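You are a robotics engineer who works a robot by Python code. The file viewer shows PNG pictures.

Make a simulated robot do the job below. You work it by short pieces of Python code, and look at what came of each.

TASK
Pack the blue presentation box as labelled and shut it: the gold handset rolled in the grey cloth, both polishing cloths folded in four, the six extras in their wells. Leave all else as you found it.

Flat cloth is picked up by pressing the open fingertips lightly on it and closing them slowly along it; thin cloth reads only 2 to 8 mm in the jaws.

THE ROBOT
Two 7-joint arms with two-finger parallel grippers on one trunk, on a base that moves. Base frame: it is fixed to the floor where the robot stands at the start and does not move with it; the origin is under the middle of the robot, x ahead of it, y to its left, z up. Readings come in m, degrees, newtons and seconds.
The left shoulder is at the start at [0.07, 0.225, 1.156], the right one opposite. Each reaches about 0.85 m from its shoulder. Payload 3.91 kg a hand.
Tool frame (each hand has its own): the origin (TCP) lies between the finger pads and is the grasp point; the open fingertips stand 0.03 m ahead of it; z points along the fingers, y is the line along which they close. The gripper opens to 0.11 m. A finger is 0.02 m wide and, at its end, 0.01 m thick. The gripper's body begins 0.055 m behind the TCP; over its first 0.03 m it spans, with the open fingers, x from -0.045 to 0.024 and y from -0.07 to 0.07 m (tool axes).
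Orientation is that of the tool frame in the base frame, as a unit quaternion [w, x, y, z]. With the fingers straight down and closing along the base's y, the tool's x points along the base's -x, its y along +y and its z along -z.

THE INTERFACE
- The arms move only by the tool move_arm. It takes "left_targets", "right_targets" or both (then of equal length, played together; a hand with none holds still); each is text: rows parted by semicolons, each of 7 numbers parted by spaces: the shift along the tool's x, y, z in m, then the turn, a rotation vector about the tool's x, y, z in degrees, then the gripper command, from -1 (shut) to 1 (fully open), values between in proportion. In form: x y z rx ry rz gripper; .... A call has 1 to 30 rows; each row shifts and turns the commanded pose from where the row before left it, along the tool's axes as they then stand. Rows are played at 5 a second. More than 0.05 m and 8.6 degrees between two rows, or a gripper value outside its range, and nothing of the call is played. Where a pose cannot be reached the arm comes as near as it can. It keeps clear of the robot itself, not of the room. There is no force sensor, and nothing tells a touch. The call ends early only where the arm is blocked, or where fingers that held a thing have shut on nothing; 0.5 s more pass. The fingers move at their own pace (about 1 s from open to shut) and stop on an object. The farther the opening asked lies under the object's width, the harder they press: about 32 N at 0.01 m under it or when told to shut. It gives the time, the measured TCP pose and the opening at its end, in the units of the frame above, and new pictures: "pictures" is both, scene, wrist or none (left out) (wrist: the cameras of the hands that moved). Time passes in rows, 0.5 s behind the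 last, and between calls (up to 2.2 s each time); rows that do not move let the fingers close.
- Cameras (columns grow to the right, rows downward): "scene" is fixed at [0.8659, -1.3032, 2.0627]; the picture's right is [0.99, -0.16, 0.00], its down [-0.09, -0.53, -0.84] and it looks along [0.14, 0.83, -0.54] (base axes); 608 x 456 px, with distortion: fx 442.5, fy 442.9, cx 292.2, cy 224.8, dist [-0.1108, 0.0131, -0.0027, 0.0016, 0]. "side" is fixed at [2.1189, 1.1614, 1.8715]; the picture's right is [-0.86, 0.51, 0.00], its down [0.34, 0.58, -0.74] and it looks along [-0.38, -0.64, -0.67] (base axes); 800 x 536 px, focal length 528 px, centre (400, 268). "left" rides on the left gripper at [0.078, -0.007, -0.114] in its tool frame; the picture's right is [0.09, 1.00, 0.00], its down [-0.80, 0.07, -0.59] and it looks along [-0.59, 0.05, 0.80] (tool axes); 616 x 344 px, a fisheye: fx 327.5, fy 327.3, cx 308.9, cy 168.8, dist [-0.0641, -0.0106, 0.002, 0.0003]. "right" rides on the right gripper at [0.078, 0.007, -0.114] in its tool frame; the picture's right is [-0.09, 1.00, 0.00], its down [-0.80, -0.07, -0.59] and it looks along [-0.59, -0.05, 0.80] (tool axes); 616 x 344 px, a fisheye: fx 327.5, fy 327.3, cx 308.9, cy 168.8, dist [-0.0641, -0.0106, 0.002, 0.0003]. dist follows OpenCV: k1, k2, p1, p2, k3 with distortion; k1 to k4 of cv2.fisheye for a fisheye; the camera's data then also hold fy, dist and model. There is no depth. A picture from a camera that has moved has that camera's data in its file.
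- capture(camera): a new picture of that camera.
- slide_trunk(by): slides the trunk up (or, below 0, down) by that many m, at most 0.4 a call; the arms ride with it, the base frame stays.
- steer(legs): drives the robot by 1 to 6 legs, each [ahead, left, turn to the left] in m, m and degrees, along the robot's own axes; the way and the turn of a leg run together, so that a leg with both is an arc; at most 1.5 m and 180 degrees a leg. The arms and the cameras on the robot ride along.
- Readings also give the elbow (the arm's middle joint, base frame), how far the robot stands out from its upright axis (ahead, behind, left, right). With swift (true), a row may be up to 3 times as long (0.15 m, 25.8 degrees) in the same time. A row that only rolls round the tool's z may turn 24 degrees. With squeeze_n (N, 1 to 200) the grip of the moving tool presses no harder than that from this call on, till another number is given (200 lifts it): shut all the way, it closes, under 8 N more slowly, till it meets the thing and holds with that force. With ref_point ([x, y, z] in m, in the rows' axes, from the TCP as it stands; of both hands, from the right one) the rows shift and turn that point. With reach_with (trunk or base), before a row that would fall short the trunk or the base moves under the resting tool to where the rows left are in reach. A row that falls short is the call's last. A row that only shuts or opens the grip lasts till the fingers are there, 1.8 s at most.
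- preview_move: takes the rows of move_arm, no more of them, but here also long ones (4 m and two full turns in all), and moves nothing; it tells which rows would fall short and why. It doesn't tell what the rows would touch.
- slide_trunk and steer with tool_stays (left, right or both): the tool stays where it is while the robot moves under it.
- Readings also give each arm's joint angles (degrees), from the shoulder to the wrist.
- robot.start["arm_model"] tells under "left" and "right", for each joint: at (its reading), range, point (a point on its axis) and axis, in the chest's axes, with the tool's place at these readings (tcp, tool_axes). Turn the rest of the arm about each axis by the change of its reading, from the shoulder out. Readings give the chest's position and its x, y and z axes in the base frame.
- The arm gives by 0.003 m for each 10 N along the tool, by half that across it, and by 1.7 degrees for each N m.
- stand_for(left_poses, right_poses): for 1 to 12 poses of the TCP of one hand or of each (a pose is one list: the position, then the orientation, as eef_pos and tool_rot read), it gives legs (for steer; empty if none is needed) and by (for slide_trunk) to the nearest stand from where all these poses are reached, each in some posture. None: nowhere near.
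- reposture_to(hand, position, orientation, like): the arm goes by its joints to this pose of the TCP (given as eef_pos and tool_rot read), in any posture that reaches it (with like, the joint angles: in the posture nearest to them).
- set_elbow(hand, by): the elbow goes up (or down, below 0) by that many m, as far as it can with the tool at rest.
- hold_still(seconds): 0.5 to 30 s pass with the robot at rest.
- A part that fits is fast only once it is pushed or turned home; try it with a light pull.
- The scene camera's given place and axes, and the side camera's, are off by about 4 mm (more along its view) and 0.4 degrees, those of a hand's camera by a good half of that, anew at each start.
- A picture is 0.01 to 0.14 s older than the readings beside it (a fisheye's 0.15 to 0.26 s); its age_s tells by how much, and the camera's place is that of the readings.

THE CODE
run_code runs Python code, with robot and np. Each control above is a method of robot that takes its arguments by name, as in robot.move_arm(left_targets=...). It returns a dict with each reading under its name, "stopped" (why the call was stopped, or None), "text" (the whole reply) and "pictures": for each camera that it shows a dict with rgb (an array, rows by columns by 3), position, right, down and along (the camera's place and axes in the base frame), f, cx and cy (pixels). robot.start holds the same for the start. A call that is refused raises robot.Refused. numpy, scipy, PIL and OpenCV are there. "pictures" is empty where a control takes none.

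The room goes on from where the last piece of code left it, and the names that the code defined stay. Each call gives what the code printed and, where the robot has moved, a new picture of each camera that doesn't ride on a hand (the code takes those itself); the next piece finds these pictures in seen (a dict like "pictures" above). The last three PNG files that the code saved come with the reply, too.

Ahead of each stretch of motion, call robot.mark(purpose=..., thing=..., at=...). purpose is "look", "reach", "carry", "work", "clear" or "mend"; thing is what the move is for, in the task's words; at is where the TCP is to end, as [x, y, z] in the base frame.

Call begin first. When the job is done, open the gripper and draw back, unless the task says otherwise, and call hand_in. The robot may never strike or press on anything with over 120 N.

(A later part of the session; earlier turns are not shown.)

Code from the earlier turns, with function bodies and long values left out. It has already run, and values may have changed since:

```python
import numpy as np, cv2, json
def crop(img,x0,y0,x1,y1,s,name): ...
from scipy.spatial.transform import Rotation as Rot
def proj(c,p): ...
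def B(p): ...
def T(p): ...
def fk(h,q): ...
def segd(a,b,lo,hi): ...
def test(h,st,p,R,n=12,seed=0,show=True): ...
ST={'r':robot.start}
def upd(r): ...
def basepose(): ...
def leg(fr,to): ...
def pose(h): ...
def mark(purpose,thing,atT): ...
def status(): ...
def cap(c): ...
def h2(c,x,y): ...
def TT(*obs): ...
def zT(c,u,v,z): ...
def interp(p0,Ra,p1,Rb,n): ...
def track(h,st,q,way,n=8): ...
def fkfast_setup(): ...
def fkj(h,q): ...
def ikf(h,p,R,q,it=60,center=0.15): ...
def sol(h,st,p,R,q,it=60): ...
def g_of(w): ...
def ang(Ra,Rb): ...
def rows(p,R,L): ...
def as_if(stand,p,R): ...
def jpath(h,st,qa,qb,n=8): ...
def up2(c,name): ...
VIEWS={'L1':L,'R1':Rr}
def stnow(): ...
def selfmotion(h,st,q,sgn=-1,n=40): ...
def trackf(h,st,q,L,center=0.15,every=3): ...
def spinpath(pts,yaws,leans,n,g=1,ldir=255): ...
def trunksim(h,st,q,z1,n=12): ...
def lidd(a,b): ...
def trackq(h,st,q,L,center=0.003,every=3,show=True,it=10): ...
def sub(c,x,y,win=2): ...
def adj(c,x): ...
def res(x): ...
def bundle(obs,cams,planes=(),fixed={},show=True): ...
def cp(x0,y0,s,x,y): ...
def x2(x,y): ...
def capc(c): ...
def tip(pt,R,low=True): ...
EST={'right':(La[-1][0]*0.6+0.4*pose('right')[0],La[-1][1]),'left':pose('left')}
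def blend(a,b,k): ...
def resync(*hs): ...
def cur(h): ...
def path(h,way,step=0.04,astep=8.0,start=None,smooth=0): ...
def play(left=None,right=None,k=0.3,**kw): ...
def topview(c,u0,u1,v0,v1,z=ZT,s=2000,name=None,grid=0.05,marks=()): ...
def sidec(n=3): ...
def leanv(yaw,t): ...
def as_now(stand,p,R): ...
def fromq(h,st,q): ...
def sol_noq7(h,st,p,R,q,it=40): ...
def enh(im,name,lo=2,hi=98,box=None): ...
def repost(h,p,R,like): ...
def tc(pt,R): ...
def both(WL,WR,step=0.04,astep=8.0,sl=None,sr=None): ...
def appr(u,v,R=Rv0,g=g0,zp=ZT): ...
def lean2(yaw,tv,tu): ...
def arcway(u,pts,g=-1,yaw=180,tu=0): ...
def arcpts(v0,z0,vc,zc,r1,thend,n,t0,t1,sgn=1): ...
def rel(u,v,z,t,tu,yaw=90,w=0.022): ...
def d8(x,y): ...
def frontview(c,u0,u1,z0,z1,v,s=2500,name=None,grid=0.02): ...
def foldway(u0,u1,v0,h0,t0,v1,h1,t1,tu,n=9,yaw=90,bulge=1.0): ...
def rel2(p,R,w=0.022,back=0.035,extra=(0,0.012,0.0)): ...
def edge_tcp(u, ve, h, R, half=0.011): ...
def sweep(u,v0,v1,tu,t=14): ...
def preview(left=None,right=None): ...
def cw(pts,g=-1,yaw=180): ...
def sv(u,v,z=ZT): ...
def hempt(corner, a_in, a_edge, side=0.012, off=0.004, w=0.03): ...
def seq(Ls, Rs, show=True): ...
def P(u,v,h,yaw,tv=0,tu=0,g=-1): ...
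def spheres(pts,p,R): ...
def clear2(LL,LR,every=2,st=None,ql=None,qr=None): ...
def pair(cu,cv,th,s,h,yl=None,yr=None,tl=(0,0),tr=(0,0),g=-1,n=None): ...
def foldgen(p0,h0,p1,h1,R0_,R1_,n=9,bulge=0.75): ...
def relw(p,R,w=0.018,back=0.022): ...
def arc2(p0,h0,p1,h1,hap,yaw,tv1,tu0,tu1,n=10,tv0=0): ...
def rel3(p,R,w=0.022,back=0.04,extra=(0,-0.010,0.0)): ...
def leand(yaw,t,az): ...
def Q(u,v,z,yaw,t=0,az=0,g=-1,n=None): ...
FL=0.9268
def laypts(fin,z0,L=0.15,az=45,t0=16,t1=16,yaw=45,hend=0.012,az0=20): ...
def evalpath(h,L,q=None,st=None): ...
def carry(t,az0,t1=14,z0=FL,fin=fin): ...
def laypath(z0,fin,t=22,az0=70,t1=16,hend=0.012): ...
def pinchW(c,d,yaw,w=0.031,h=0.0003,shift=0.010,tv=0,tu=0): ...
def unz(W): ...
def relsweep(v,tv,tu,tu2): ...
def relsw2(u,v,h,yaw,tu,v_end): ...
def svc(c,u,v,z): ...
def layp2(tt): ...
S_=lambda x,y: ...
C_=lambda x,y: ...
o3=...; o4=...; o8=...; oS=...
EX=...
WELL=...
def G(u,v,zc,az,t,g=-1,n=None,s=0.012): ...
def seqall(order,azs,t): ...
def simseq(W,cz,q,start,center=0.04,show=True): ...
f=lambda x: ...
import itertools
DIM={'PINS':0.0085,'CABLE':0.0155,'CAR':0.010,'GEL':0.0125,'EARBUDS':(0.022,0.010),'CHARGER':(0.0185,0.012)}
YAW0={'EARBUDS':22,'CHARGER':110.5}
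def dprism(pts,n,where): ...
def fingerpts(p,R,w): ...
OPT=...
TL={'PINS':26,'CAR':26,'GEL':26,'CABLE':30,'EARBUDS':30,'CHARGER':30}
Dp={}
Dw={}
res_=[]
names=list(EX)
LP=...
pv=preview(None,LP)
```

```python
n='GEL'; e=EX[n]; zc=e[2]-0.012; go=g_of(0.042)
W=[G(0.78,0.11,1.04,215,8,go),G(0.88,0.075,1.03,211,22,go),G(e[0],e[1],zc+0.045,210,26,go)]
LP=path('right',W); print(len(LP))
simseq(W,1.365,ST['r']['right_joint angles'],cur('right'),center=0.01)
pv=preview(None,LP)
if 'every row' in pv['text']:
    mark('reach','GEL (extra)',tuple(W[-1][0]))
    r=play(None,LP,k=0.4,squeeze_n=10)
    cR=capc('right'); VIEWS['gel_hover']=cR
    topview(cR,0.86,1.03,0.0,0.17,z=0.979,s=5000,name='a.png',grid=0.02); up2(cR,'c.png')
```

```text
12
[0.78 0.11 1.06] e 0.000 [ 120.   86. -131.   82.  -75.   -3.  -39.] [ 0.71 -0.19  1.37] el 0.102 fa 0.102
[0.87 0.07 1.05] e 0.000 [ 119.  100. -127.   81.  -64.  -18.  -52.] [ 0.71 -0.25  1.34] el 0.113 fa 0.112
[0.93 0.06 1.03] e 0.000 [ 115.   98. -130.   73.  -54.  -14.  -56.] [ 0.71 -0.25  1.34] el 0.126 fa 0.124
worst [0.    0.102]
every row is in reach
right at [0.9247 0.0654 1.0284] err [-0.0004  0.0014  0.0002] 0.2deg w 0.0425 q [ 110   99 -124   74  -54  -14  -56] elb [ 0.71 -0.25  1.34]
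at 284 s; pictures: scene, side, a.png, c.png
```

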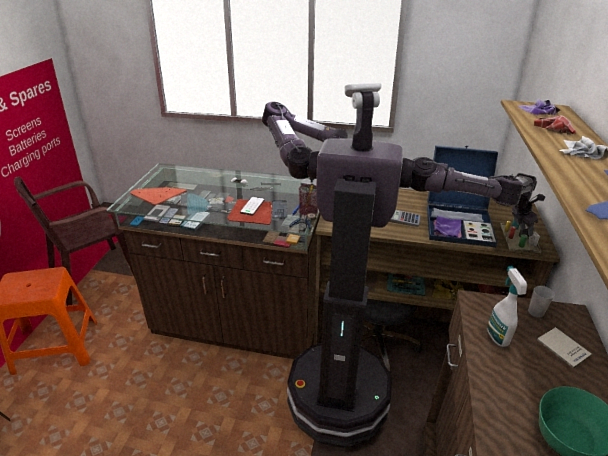

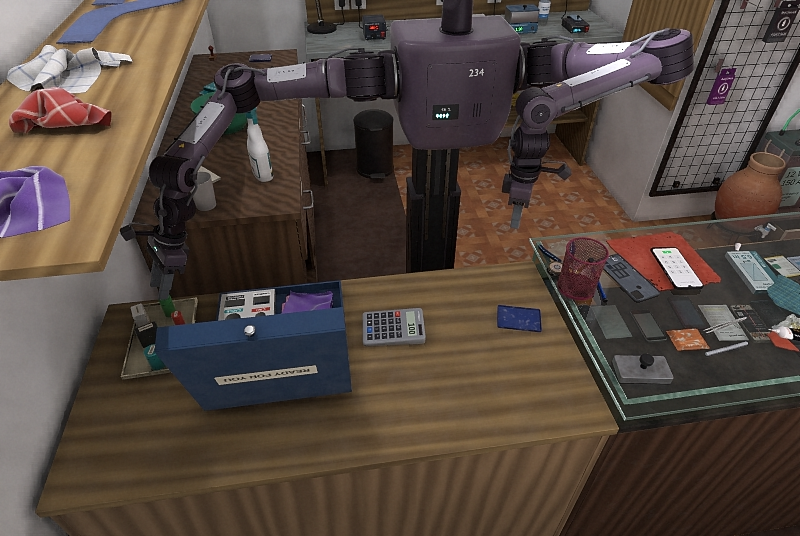

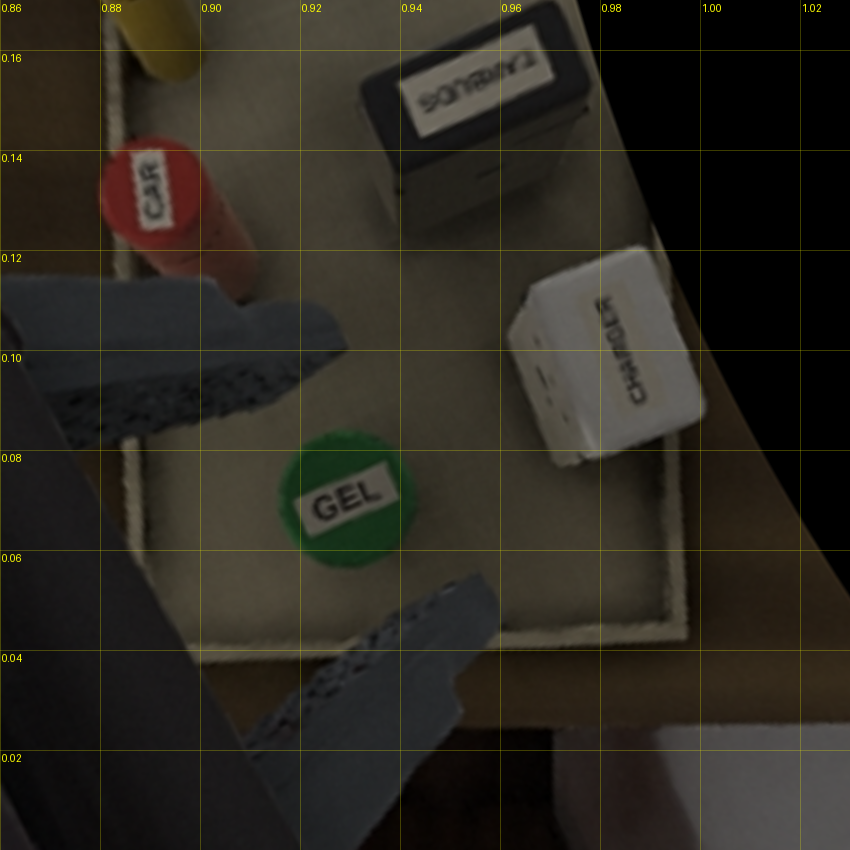

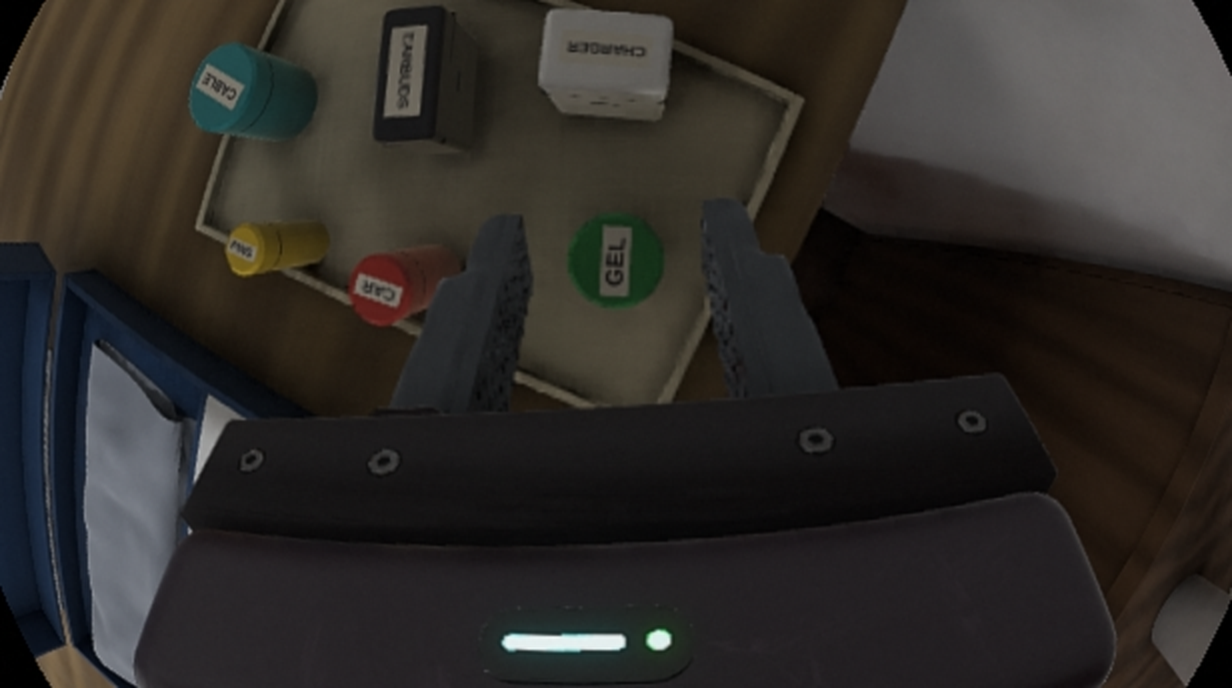

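```python
p,R=pose('right'); w=ST['r']['right_width']
X=np.array([p+R@[x,sg*w/2,z] for x,z in((0.01,0.03),(-0.01,0.03),(0.01,0.008)) for sg in(-1,1)])
print((proj(cR,B(X))*2+0.5).round(1))
crop(cR['rgb'],220,80,400,170,6,'a.png'); crop(cR['rgb'],85,0,345,170,5,'b.png')
print(T(cR['position']))
```

```text
[[526.3 210.5]
 [700.6 197.6]
 [537.9 279.6]
 [702.2 268.2]
 [513.6 254.1]
 [711.7 239.8]]
[0.9441 0.0685 1.1643]
at 284 s; pictures: a.png, b.png
```

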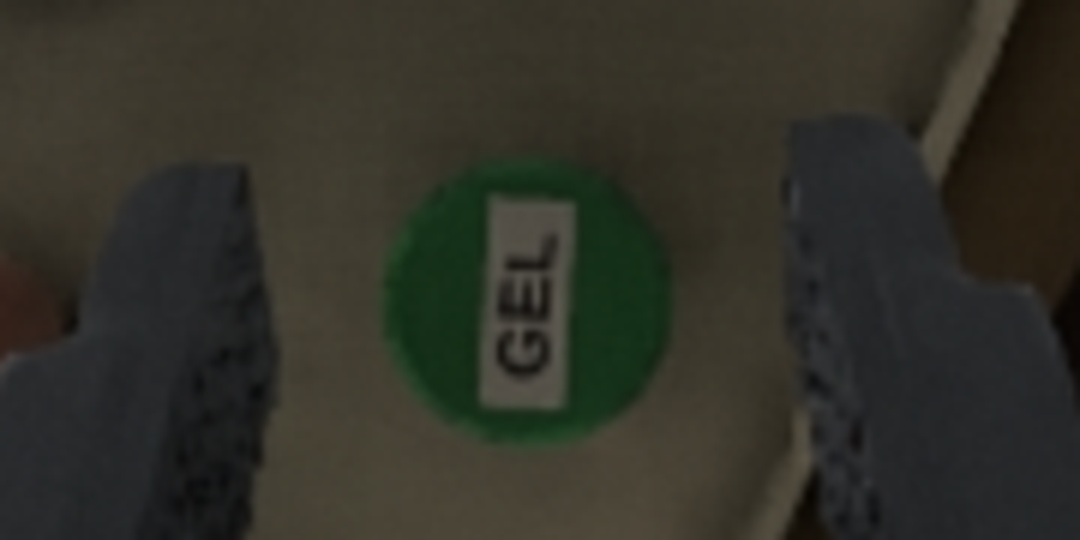

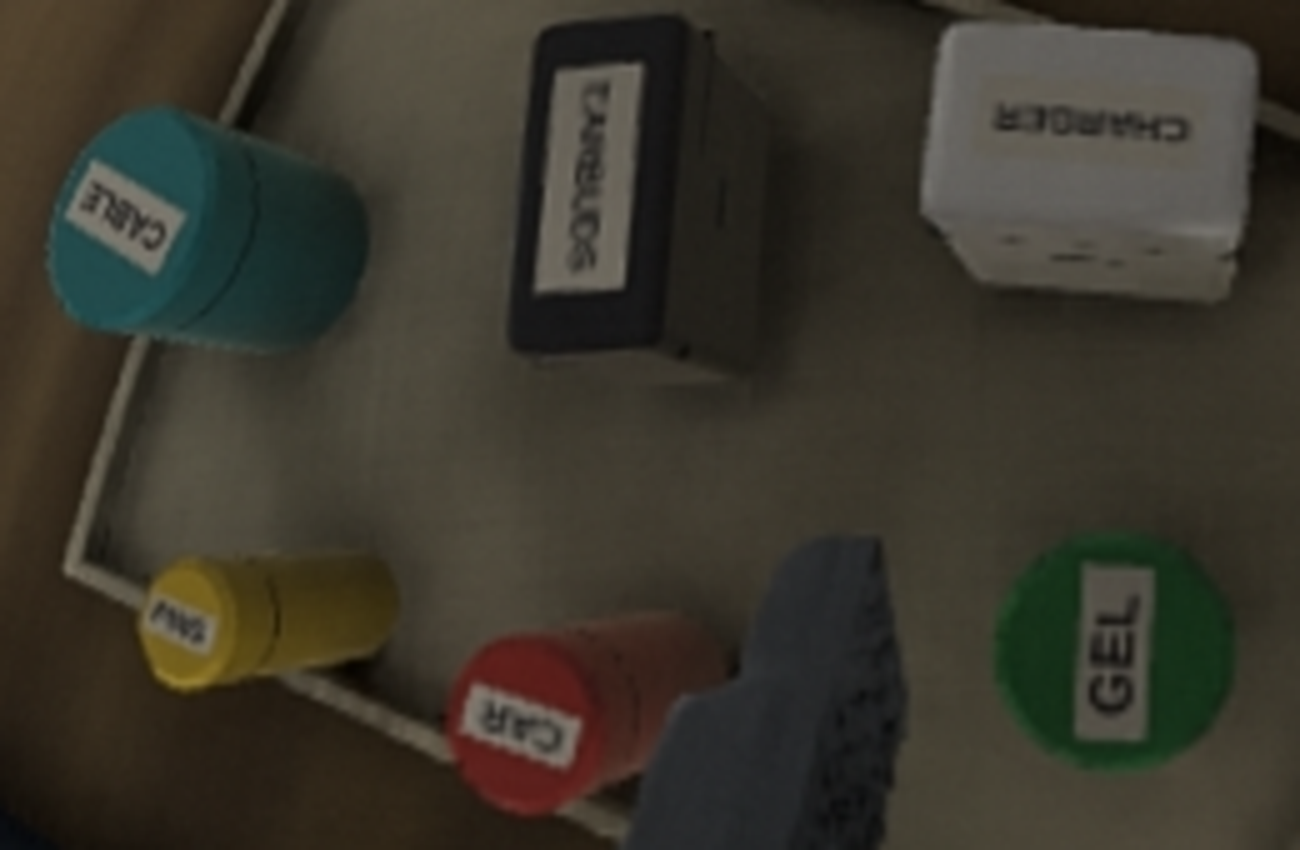

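```python
oH=lambda x,y:(cR,*cp(85,0,5,x,y)); V8=VIEWS['R8']
obs={'GEL':(oH(1115,653),[oS(474,138),o3(513,885)]),'CAR':(oH(523,725),[oS(567,271),o3(364,515),o8(774,742)]),'PINS':(oH(180,623),[o3(277,135),o4(195,532),o8(536,843)]),
     'CABLE':(oH(126,216),[o4(526,211),o8(356,498),oS(374,556)]),'EARBUDS':(oH(588,178),[o3(631,375),o8(711,297),oS(323,379)]),'CHARGER':(oH(1091,121),[o3(733,695),oS(259,235)])}
for n,(a,b) in obs.items(): print(n,zT(*a,EX[n][2]),TT(a,*b),EX[n])
for n,pts in {'EARBUDS':[(540,25),(685,12),(662,345),(508,355)],'CHARGER':[(940,20),(1260,42),(1248,237),(918,212)]}.items():
    C=np.array([zT(*oH(*x),EX[n][2]-0.002) for x in pts]); print(n,C.mean(0),[(round(float(np.linalg.norm(C[i]-C[i-1])),4),round(float(np.degrees(np.arctan2(*(C[i]-C[i-1])[1::-1]))),1)) for i in range(4)])
```

```text
GEL [0.9294 0.07   0.979 ] (array([0.9303, 0.07  , 0.9814]), [0.0007, 0.001, 0.0006]) (0.932, 0.068, 0.979)
CAR [0.8917 0.1305 0.9825] (array([0.8932, 0.1302, 0.9832]), [0.0012, 0.0013, 0.0012, 0.0003]) (0.8937, 0.13, 0.9825)
PINS [0.8808 0.1865 0.979 ] (array([0.8825, 0.1857, 0.9796]), [0.0014, 0.0015, 0.0008, 0.001]) (0.883, 0.1856, 0.979)
CABLE [0.9282 0.2258 0.9765] (array([0.9296, 0.2259, 0.9766]), [0.0014, 0.001, 0.0005, 0.0004]) (0.93, 0.226, 0.9765)
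EARBUDS [0.9553 0.1559 0.974 ] (array([0.9572, 0.1551, 0.9741]), [0.002, 0.0018, 0.0007, 0.0015]) (0.958, 0.154, 0.974)
CHARGER [0.9851 0.1004 0.976 ] (array([0.9854, 0.0998, 0.9784]), [0.0009, 0.0006, 0.0012]) (0.988, 0.0985, 0.976)
EARBUDS [0.9557 0.1558 0.972 ] [(0.0455, 23.6), (0.0204, -67.3), (0.0448, -155.5), (0.0212, 114.6)]
CHARGER [0.9853 0.1007 0.974 ] [(0.0253, 21.1), (0.0386, -69.5), (0.0253, -158.0), (0.039, 110.5)]
at 284 s; pictures: none, as the robot has not moved
```

```python
EX.update({'GEL':(0.9294,0.070,0.980),'CAR':(0.8917,0.1305,0.983),'PINS':(0.8808,0.1865,0.979),'CABLE':(0.9282,0.2258,0.9765),'EARBUDS':(0.9555,0.1558,0.974),'CHARGER':(0.9852,0.1005,0.977)})
YAW0.update({'EARBUDS':23.5,'CHARGER':110.8}); DIM.update({'GEL':0.0135,'CAR':0.0107,'PINS':0.0088,'CABLE':0.0163,'EARBUDS':(0.0225,0.0103),'CHARGER':(0.019,0.0125)})
HOLD={}
def pick(n,az,t,w,dz=0.012):
    e=EX[n]; zc=e[2]-dz
    W=[G(e[0],e[1],zc+0.022,az,t,g_of(w+0.013),1),G(e[0],e[1],zc+0.005,az,t,g_of(w+0.012),1),G(e[0],e[1],zc,az,t,g_of(w+0.011),1),G(e[0],e[1],zc,az,t,-1,1)]
    LP=path('right',W); pv=preview(None,LP)
    if 'every row' not in pv['text']: return None
    mark('reach',n+' (extra)',tuple(W[-1][0]))
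    r=play(None,LP,k=0.0); p,R=pose('right')
    HOLD.update(n=n,az=az,t=t,p=p,R=R); return r
r=pick('GEL',210,26,0.027)
cR=capc('right'); VIEWS['gel_grip']=cR
topview(cR,0.89,0.97,0.03,0.11,z=0.980,s=10000,name='a.png',grid=0.01); up2(cR,'c.png')
```

```text
every row is in reach
right at [0.9226 0.0655 0.9847] err [ 0.0001 -0.0005  0.0005] 0.3deg w 0.0269 q [ 104   94 -132   72  -44  -10  -50] elb [ 0.71 -0.23  1.35]
at 287 s; pictures: scene, side, a.png, c.png
```

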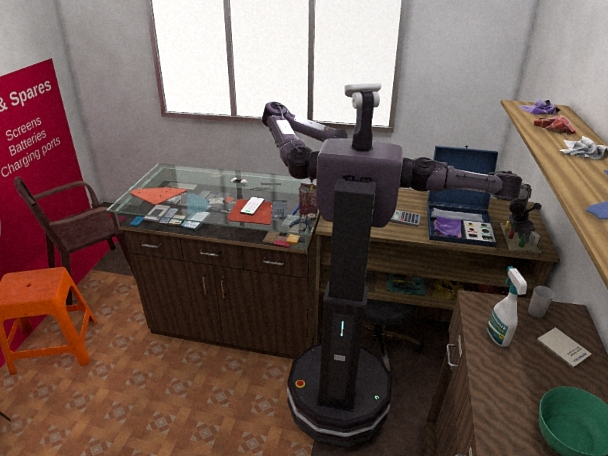

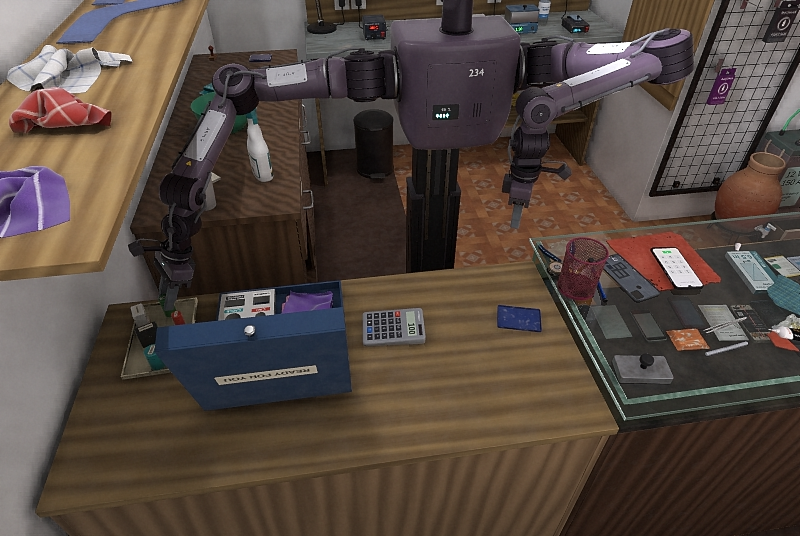

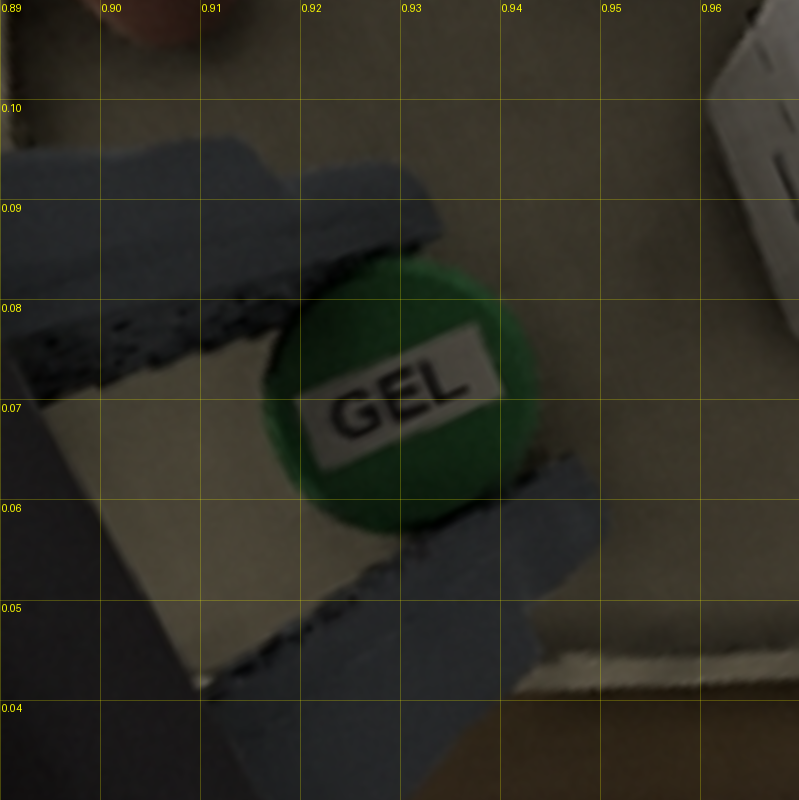

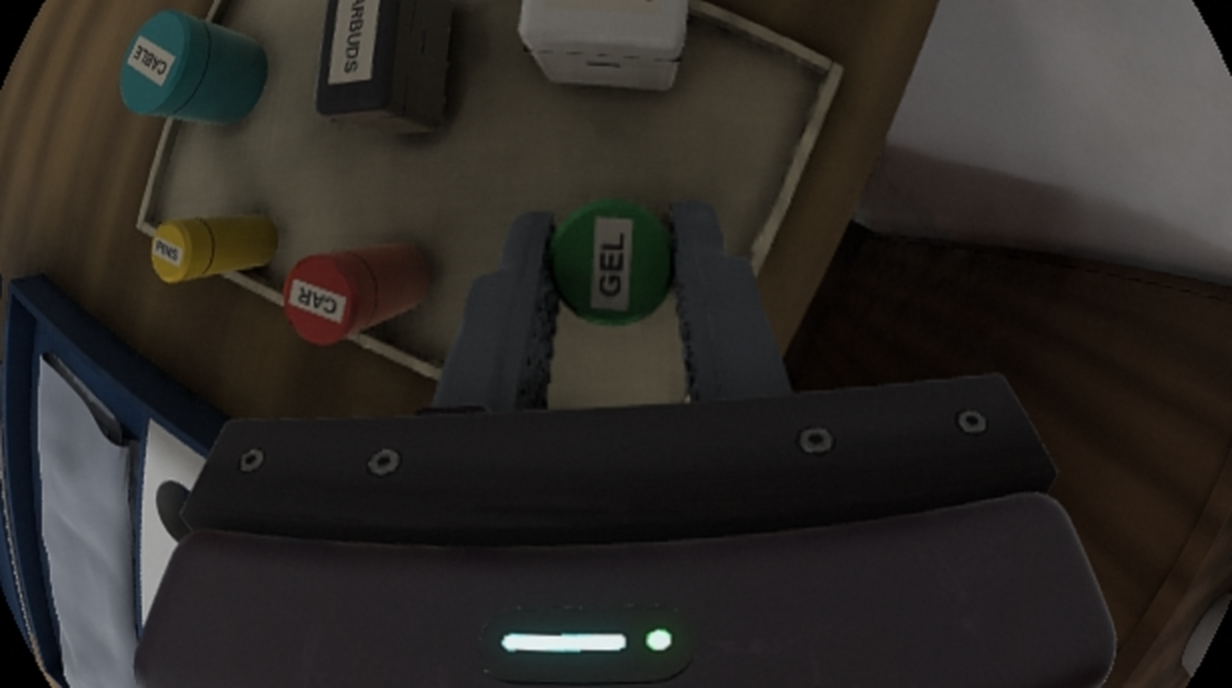

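```python
def sethold(top):
    p,R=HOLD['p'],HOLD['R']; HOLD['top']=R.T@(np.array(top)-p); HOLD['ax']=R.T@np.array([0,0,1.]); HOLD['H']=top[2]-0.9235
sethold((0.930,0.0702,0.980))
def IT(u,v,zb,az,g=-1,n=None):
    """tool pose that holds the item upright with its bottom centre at (u,v,zb)"""
    R=leand(az-90,HOLD['t'],az); p=np.array([u,v,zb+HOLD['H']])-R@HOLD['top']; w=(p,R,g); return w+(n,) if n else w
def carry2(n,azp,zb,via=(),off=0.03,zh=0.962,short=None):
    e=EX[n]; w=np.array(WELL[n]); a=np.radians(short if short is not None else azp); hv=w+off*np.array([np.cos(a),np.sin(a)])
    a0=HOLD['az']; d=hv-np.array(e[:2])
    W=[IT(e[0],e[1],0.9235+0.012,a0,n=1),IT(e[0]+d[0]*0.02,e[1]+d[1]*0.02,zb-0.012,a0),IT(e[0]+d[0]*0.2,e[1]+d[1]*0.2,zb,a0+(azp-a0)*0.2)]
    W+=list(via)+[IT(*(np.array(e[:2])+d*0.82),max(zb-0.004,zh),a0+(azp-a0)*0.9),IT(*hv,zh,azp,n=2)]
    HOLD['azp']=azp; return W
W=carry2('GEL',230,0.972)
LP=path('right',W); print(len(LP))
simseq(W,1.365,ST['r']['right_joint angles'],cur('right'),center=0.01)
pv=preview(None,LP)
if 'every row' in pv['text']:
    mark('carry','GEL (extra)',tuple(IT(*WELL['GEL'],FL,230)[0]))
    r=play(None,LP,k=0.3)
    cR=capc('right'); VIEWS['gel_well']=cR
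    topview(cR,0.68,0.82,0.09,0.22,z=0.947,s=7000,name='a.png',grid=0.01)
    p,R=pose('right'); tp=p+R@HOLD['top']; print('top',tp,'axis',R@HOLD['ax'])
    topview(cR,tp[0]-0.03,tp[0]+0.03,tp[1]-0.03,tp[1]+0.03,z=tp[2],s=10000,name='b.png',grid=0.01,marks=[tp]); up2(cR,'c.png')
```

```text
8
[0.92 0.07 1.  ] e 0.000 [ 104.   94. -129.   72.  -46.  -10.  -51.] [ 0.71 -0.23  1.35] el 0.118 fa 0.118
[0.92 0.07 1.02] e 0.000 [ 106.   97. -124.   74.  -51.  -13.  -53.] [ 0.71 -0.24  1.35] el 0.120 fa 0.120
[0.89 0.08 1.03] e 0.000 [ 107.   98. -121.   80.  -54.  -16.  -54.] [ 0.71 -0.25  1.35] el 0.121 fa 0.121
[0.78 0.13 1.03] e 0.000 [ 104.   94. -121.   94.  -53.  -19.  -52.] [ 0.71 -0.23  1.35] el 0.116 fa 0.116
[0.75 0.15 1.02] e 0.000 [ 102.   90. -121.   96.  -52.  -20.  -48.] [ 0.71 -0.21  1.36] el 0.113 fa 0.113
worst [0.    0.113]
every row is in reach
right at [0.7492 0.1497 1.0232] err [-0.0002 -0.0004  0.    ] 0.4deg w 0.0269 q [ 101   91 -120   97  -53  -21  -48] elb [ 0.71 -0.21  1.36]
top [0.7545 0.1565 1.0185] axis [ 0.0038 -0.0006  1.    ]
at 289 s; pictures: scene, side, a.png, b.png, c.png
```

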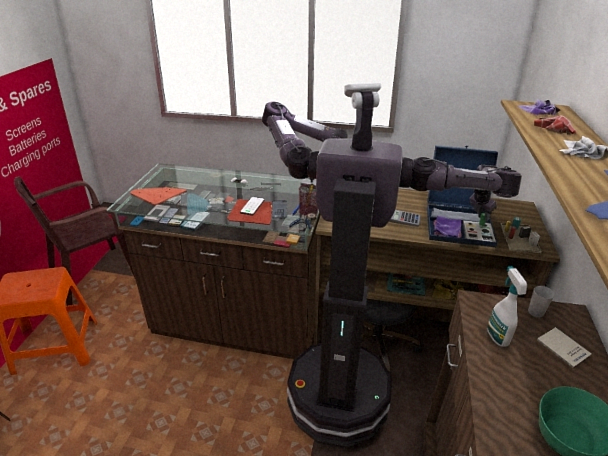

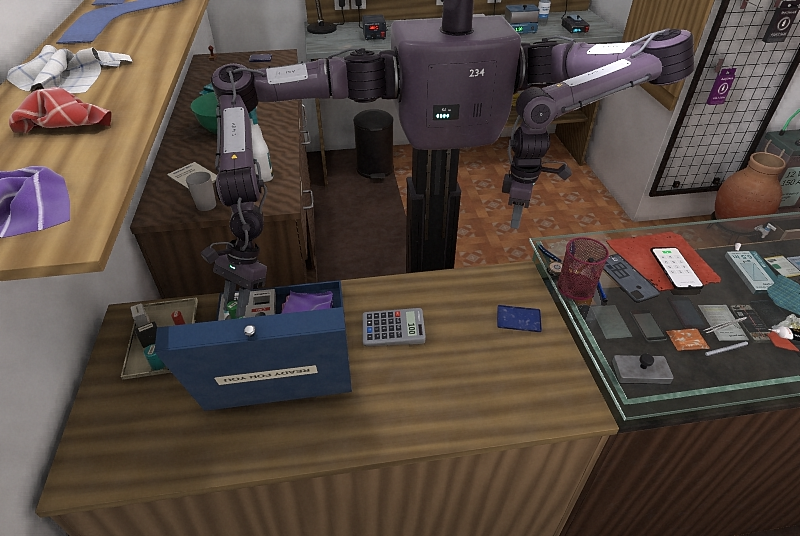

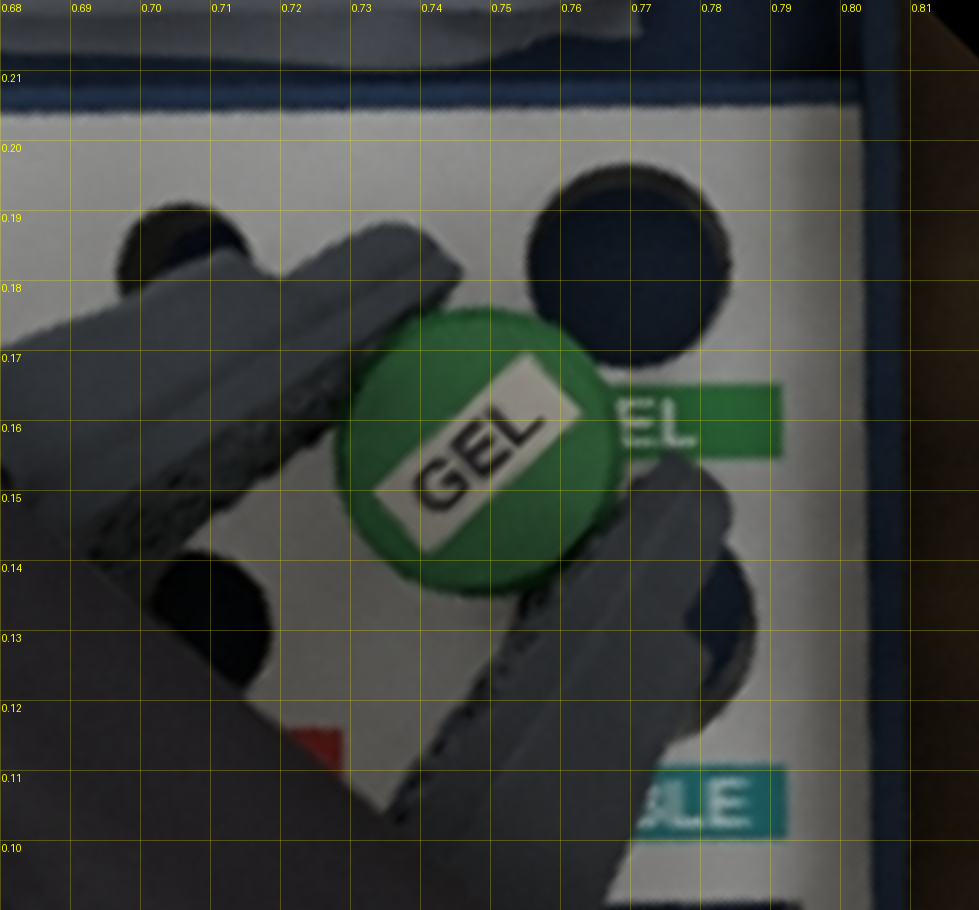

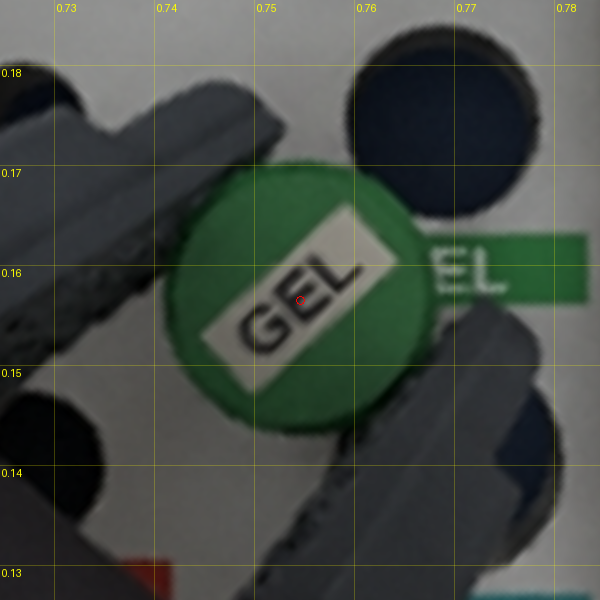

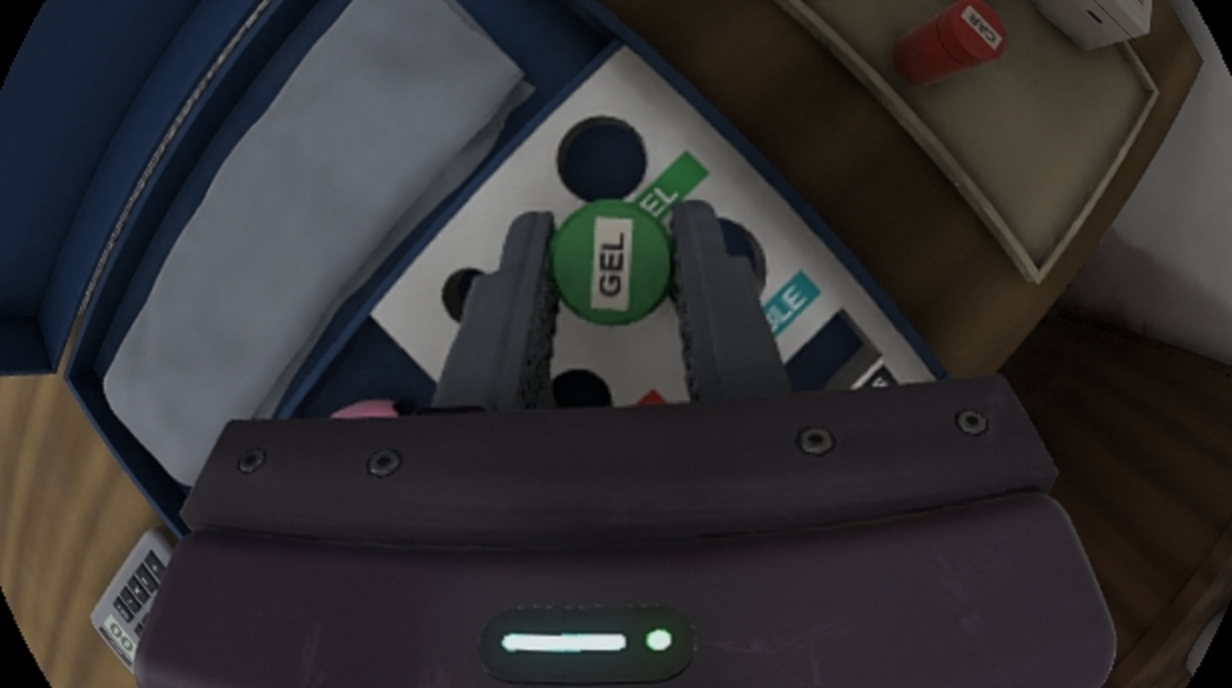

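```python
def aim(well,top_xy,dyaw=0.0,zb=0.9505):
    p,R=pose('right'); tp=p+R@HOLD['top']; tp[:2]=top_xy; HOLD['top']=R.T@(tp-p)
    bot=tp-HOLD['H']*(R@HOLD['ax']); HOLD['well']=np.array(well); HOLD['bot']=R.T@(bot-p)
    pc,Rc=EST['right'][:2]; Rz=Rot.from_euler('z',dyaw,degrees=True).as_matrix()
    pt=np.array([*well,zb])+Rz@(p-bot)+(pc-p)       # keep the present offset between estimate and reading
    Rt=Rz@Rc; mid=(pc+pt)/2; mid[:2]=pc[:2]+(pt-pc)[:2]*0.75
    LP=path('right',[(mid,Rot.from_euler('z',dyaw*0.7,degrees=True).as_matrix()@Rc,-1,2),(pt,Rt,-1,2)])
    r=play(None,LP,k=0); p,R=pose('right'); b=p+R@HOLD['bot']; print('bottom',b,'off',(b[:2]-HOLD['well']).round(4),'axis',(R@HOLD['ax']).round(4)); return r
def insert(zb=0.9275,gain=0.9):
    p,R=pose('right'); b=p+R@HOLD['bot']; pc,Rc=EST['right'][:2]; d=np.r_[(HOLD['well']-b[:2])*gain,0]
    zs=[0.9490,0.9455,0.939,0.932,zb]
    LP=[(pc+d+[0,0,z-b[2]],Rc,-1) for z in zs]
    r=play(None,LP,k=0); p,R=pose('right'); b=p+R@HOLD['bot']; print('bottom',b,'off',(b[:2]-HOLD['well']).round(4),'axis',(R@HOLD['ax']).round(4)); return r
def look_top(name='b.png',s=10000,rad=0.035):
    c=capc('right'); p,R=pose('right'); tp=p+R@HOLD['top']; print('top',tp,'cam',T(c['position']))
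    topview(c,tp[0]-rad,tp[0]+rad,tp[1]-rad,tp[1]+rad,z=tp[2],s=s,name=name,grid=0.01,marks=[tp]); return c
WELL['GEL']=(0.7699,0.182)
r=aim(WELL['GEL'],(0.7545,0.1568))
cR=look_top(); up2(cR,'c.png')
```

```text
right at [0.7645 0.1753 1.0125] err [-0.0005  0.0002  0.0008] 0.2deg w 0.0269 q [  99   85 -120   89  -49  -17  -48] elb [ 0.71 -0.18  1.36]
bottom [0.7698 0.1826 0.9513] off [-0.0001  0.0006] axis [ 0.0004 -0.0025  1.    ]
top [0.7698 0.1825 1.0078] cam [0.7814 0.1847 1.1486]
at 291 s; pictures: scene, side, b.png, c.png
```

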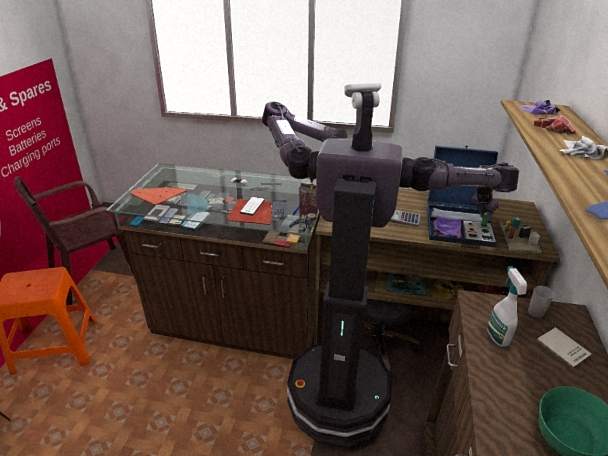

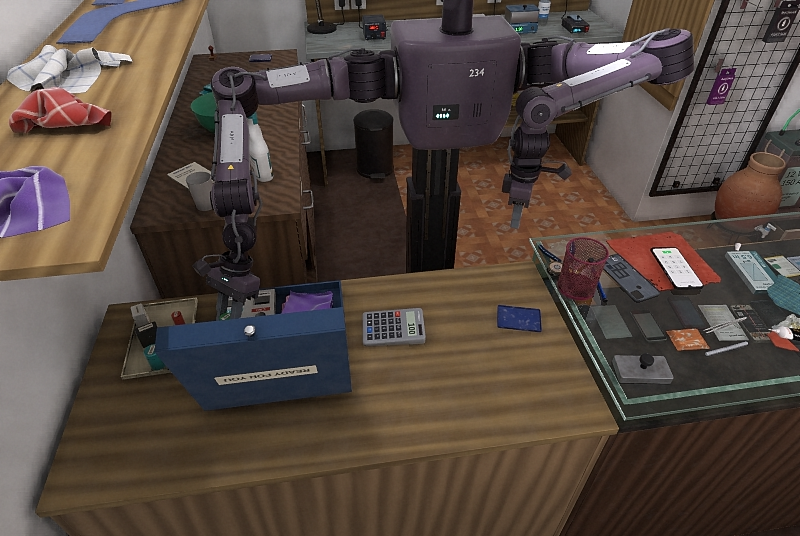

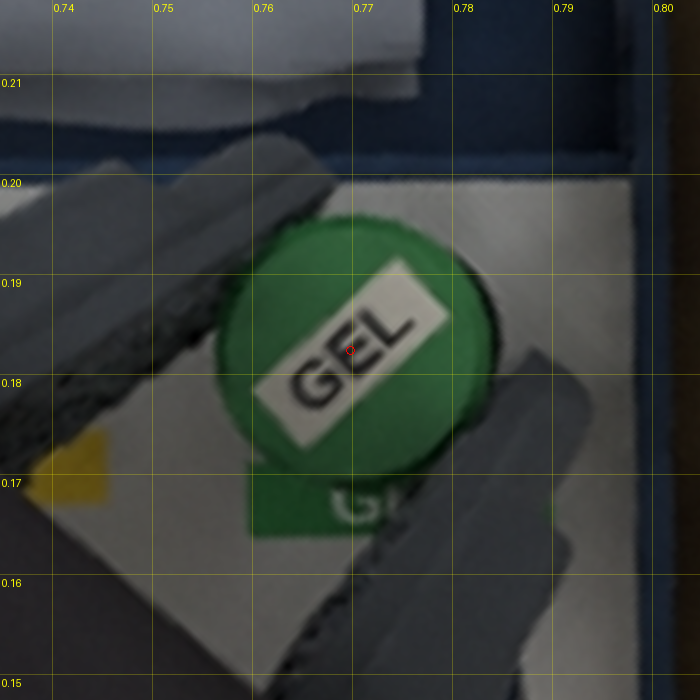

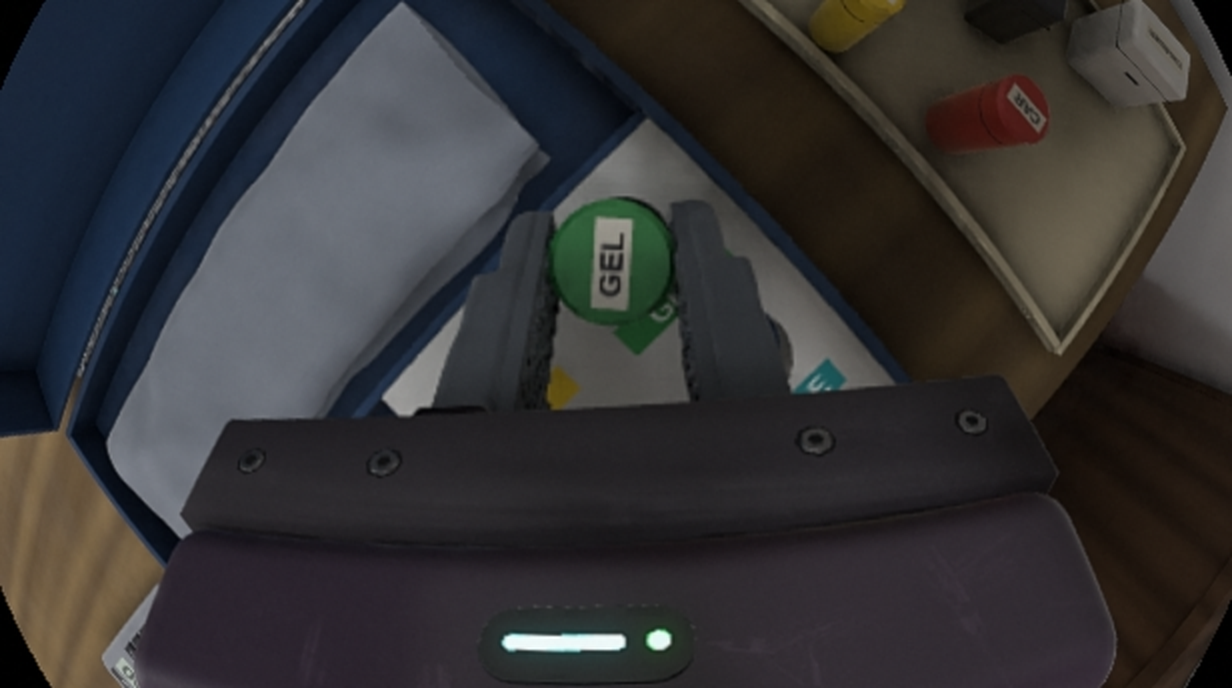

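```python
VIEWS['gel_over']=cR
topview(cR,0.68,0.82,0.09,0.22,z=0.947,s=7000,name='a.png',grid=0.01)
print(T(VIEWS['gel_well']['position']),T(cR['position']),cR['age_s'])
cR2=capc('right'); print(T(cR2['position']),np.abs(cR2['rgb'].astype(int)-cR['rgb']).mean())
topview(cR2,0.68,0.82,0.09,0.22,z=0.947,s=7000,name='b.png',grid=0.01)
```

```text
[0.7668 0.1594 1.159 ] [0.7814 0.1847 1.1486] 0.231
[0.7814 0.1847 1.1486] 1.9912019908386187
at 291 s; pictures: a.png, b.png
```

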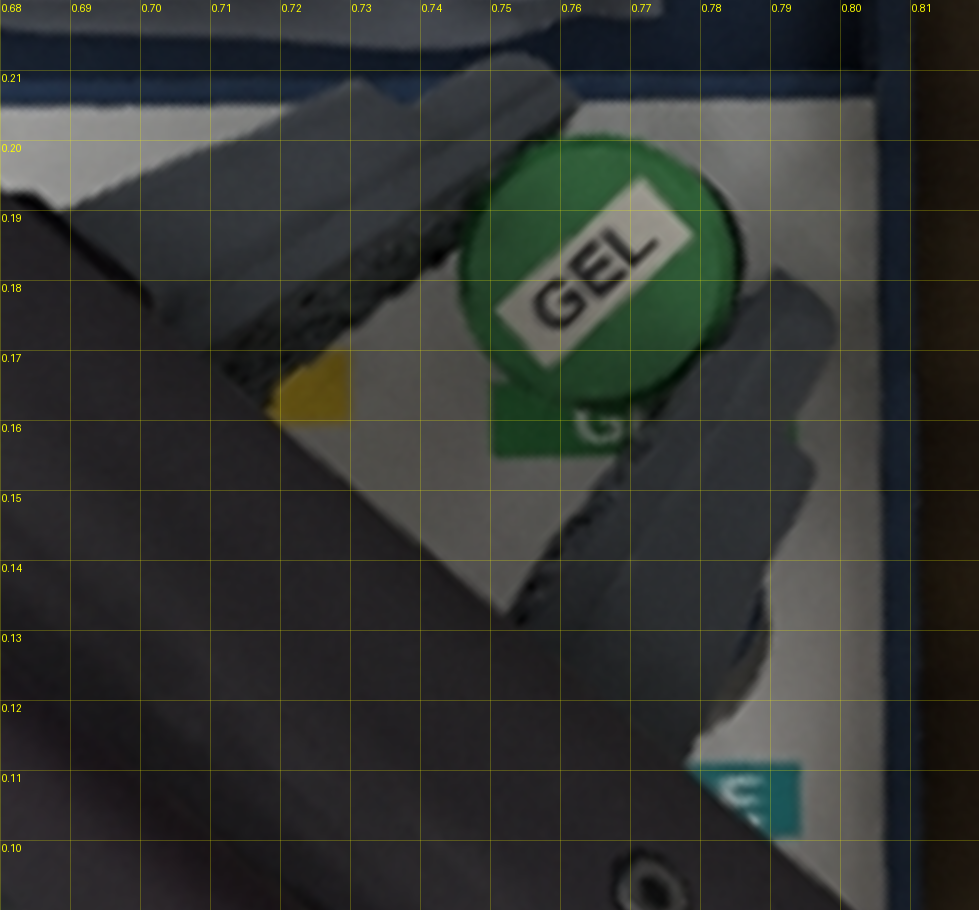

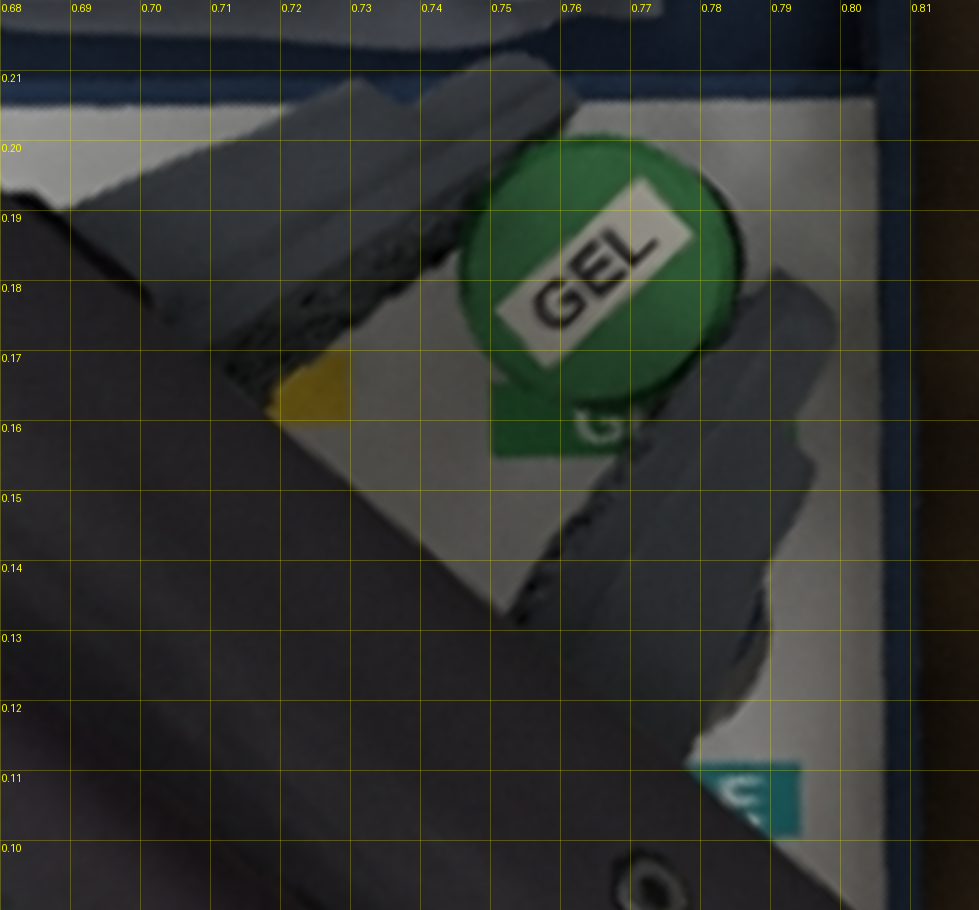

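```python
HOLD['well']=np.array([0.7719,0.1826])
def down(zs,gain=1.0):
    p,R=pose('right'); b=p+R@HOLD['bot']; pc,Rc=EST['right'][:2]; d=np.r_[(HOLD['well']-b[:2])*gain,0]
    LP=[(pc+d+[0,0,z-b[2]],Rc,-1) for z in zs]
    r=play(None,LP,k=0); p,R=pose('right'); b=p+R@HOLD['bot']; print('bottom',b,'off',(b[:2]-HOLD['well']).round(4),'axis',(R@HOLD['ax']).round(4)); return r
r=down([0.9503,0.9488,0.946,0.9425])
cR=look_top(); topview(cR,0.68,0.82,0.09,0.22,z=0.947,s=7000,name='a.png',grid=0.01)
```

```text
right at [0.7671 0.1751 1.0039] err [0.0001 0.     0.001 ] 0.3deg w 0.0269 q [  97   85 -121   88  -47  -17  -48] elb [ 0.71 -0.18  1.36]
bottom [0.7725 0.1825 0.9427] off [ 0.0006 -0.0001] axis [-0.0009 -0.004   1.    ]
top [0.7725 0.1823 0.9992] cam [0.784  0.1845 1.1399]
at 292 s; pictures: scene, side, b.png, a.png
```

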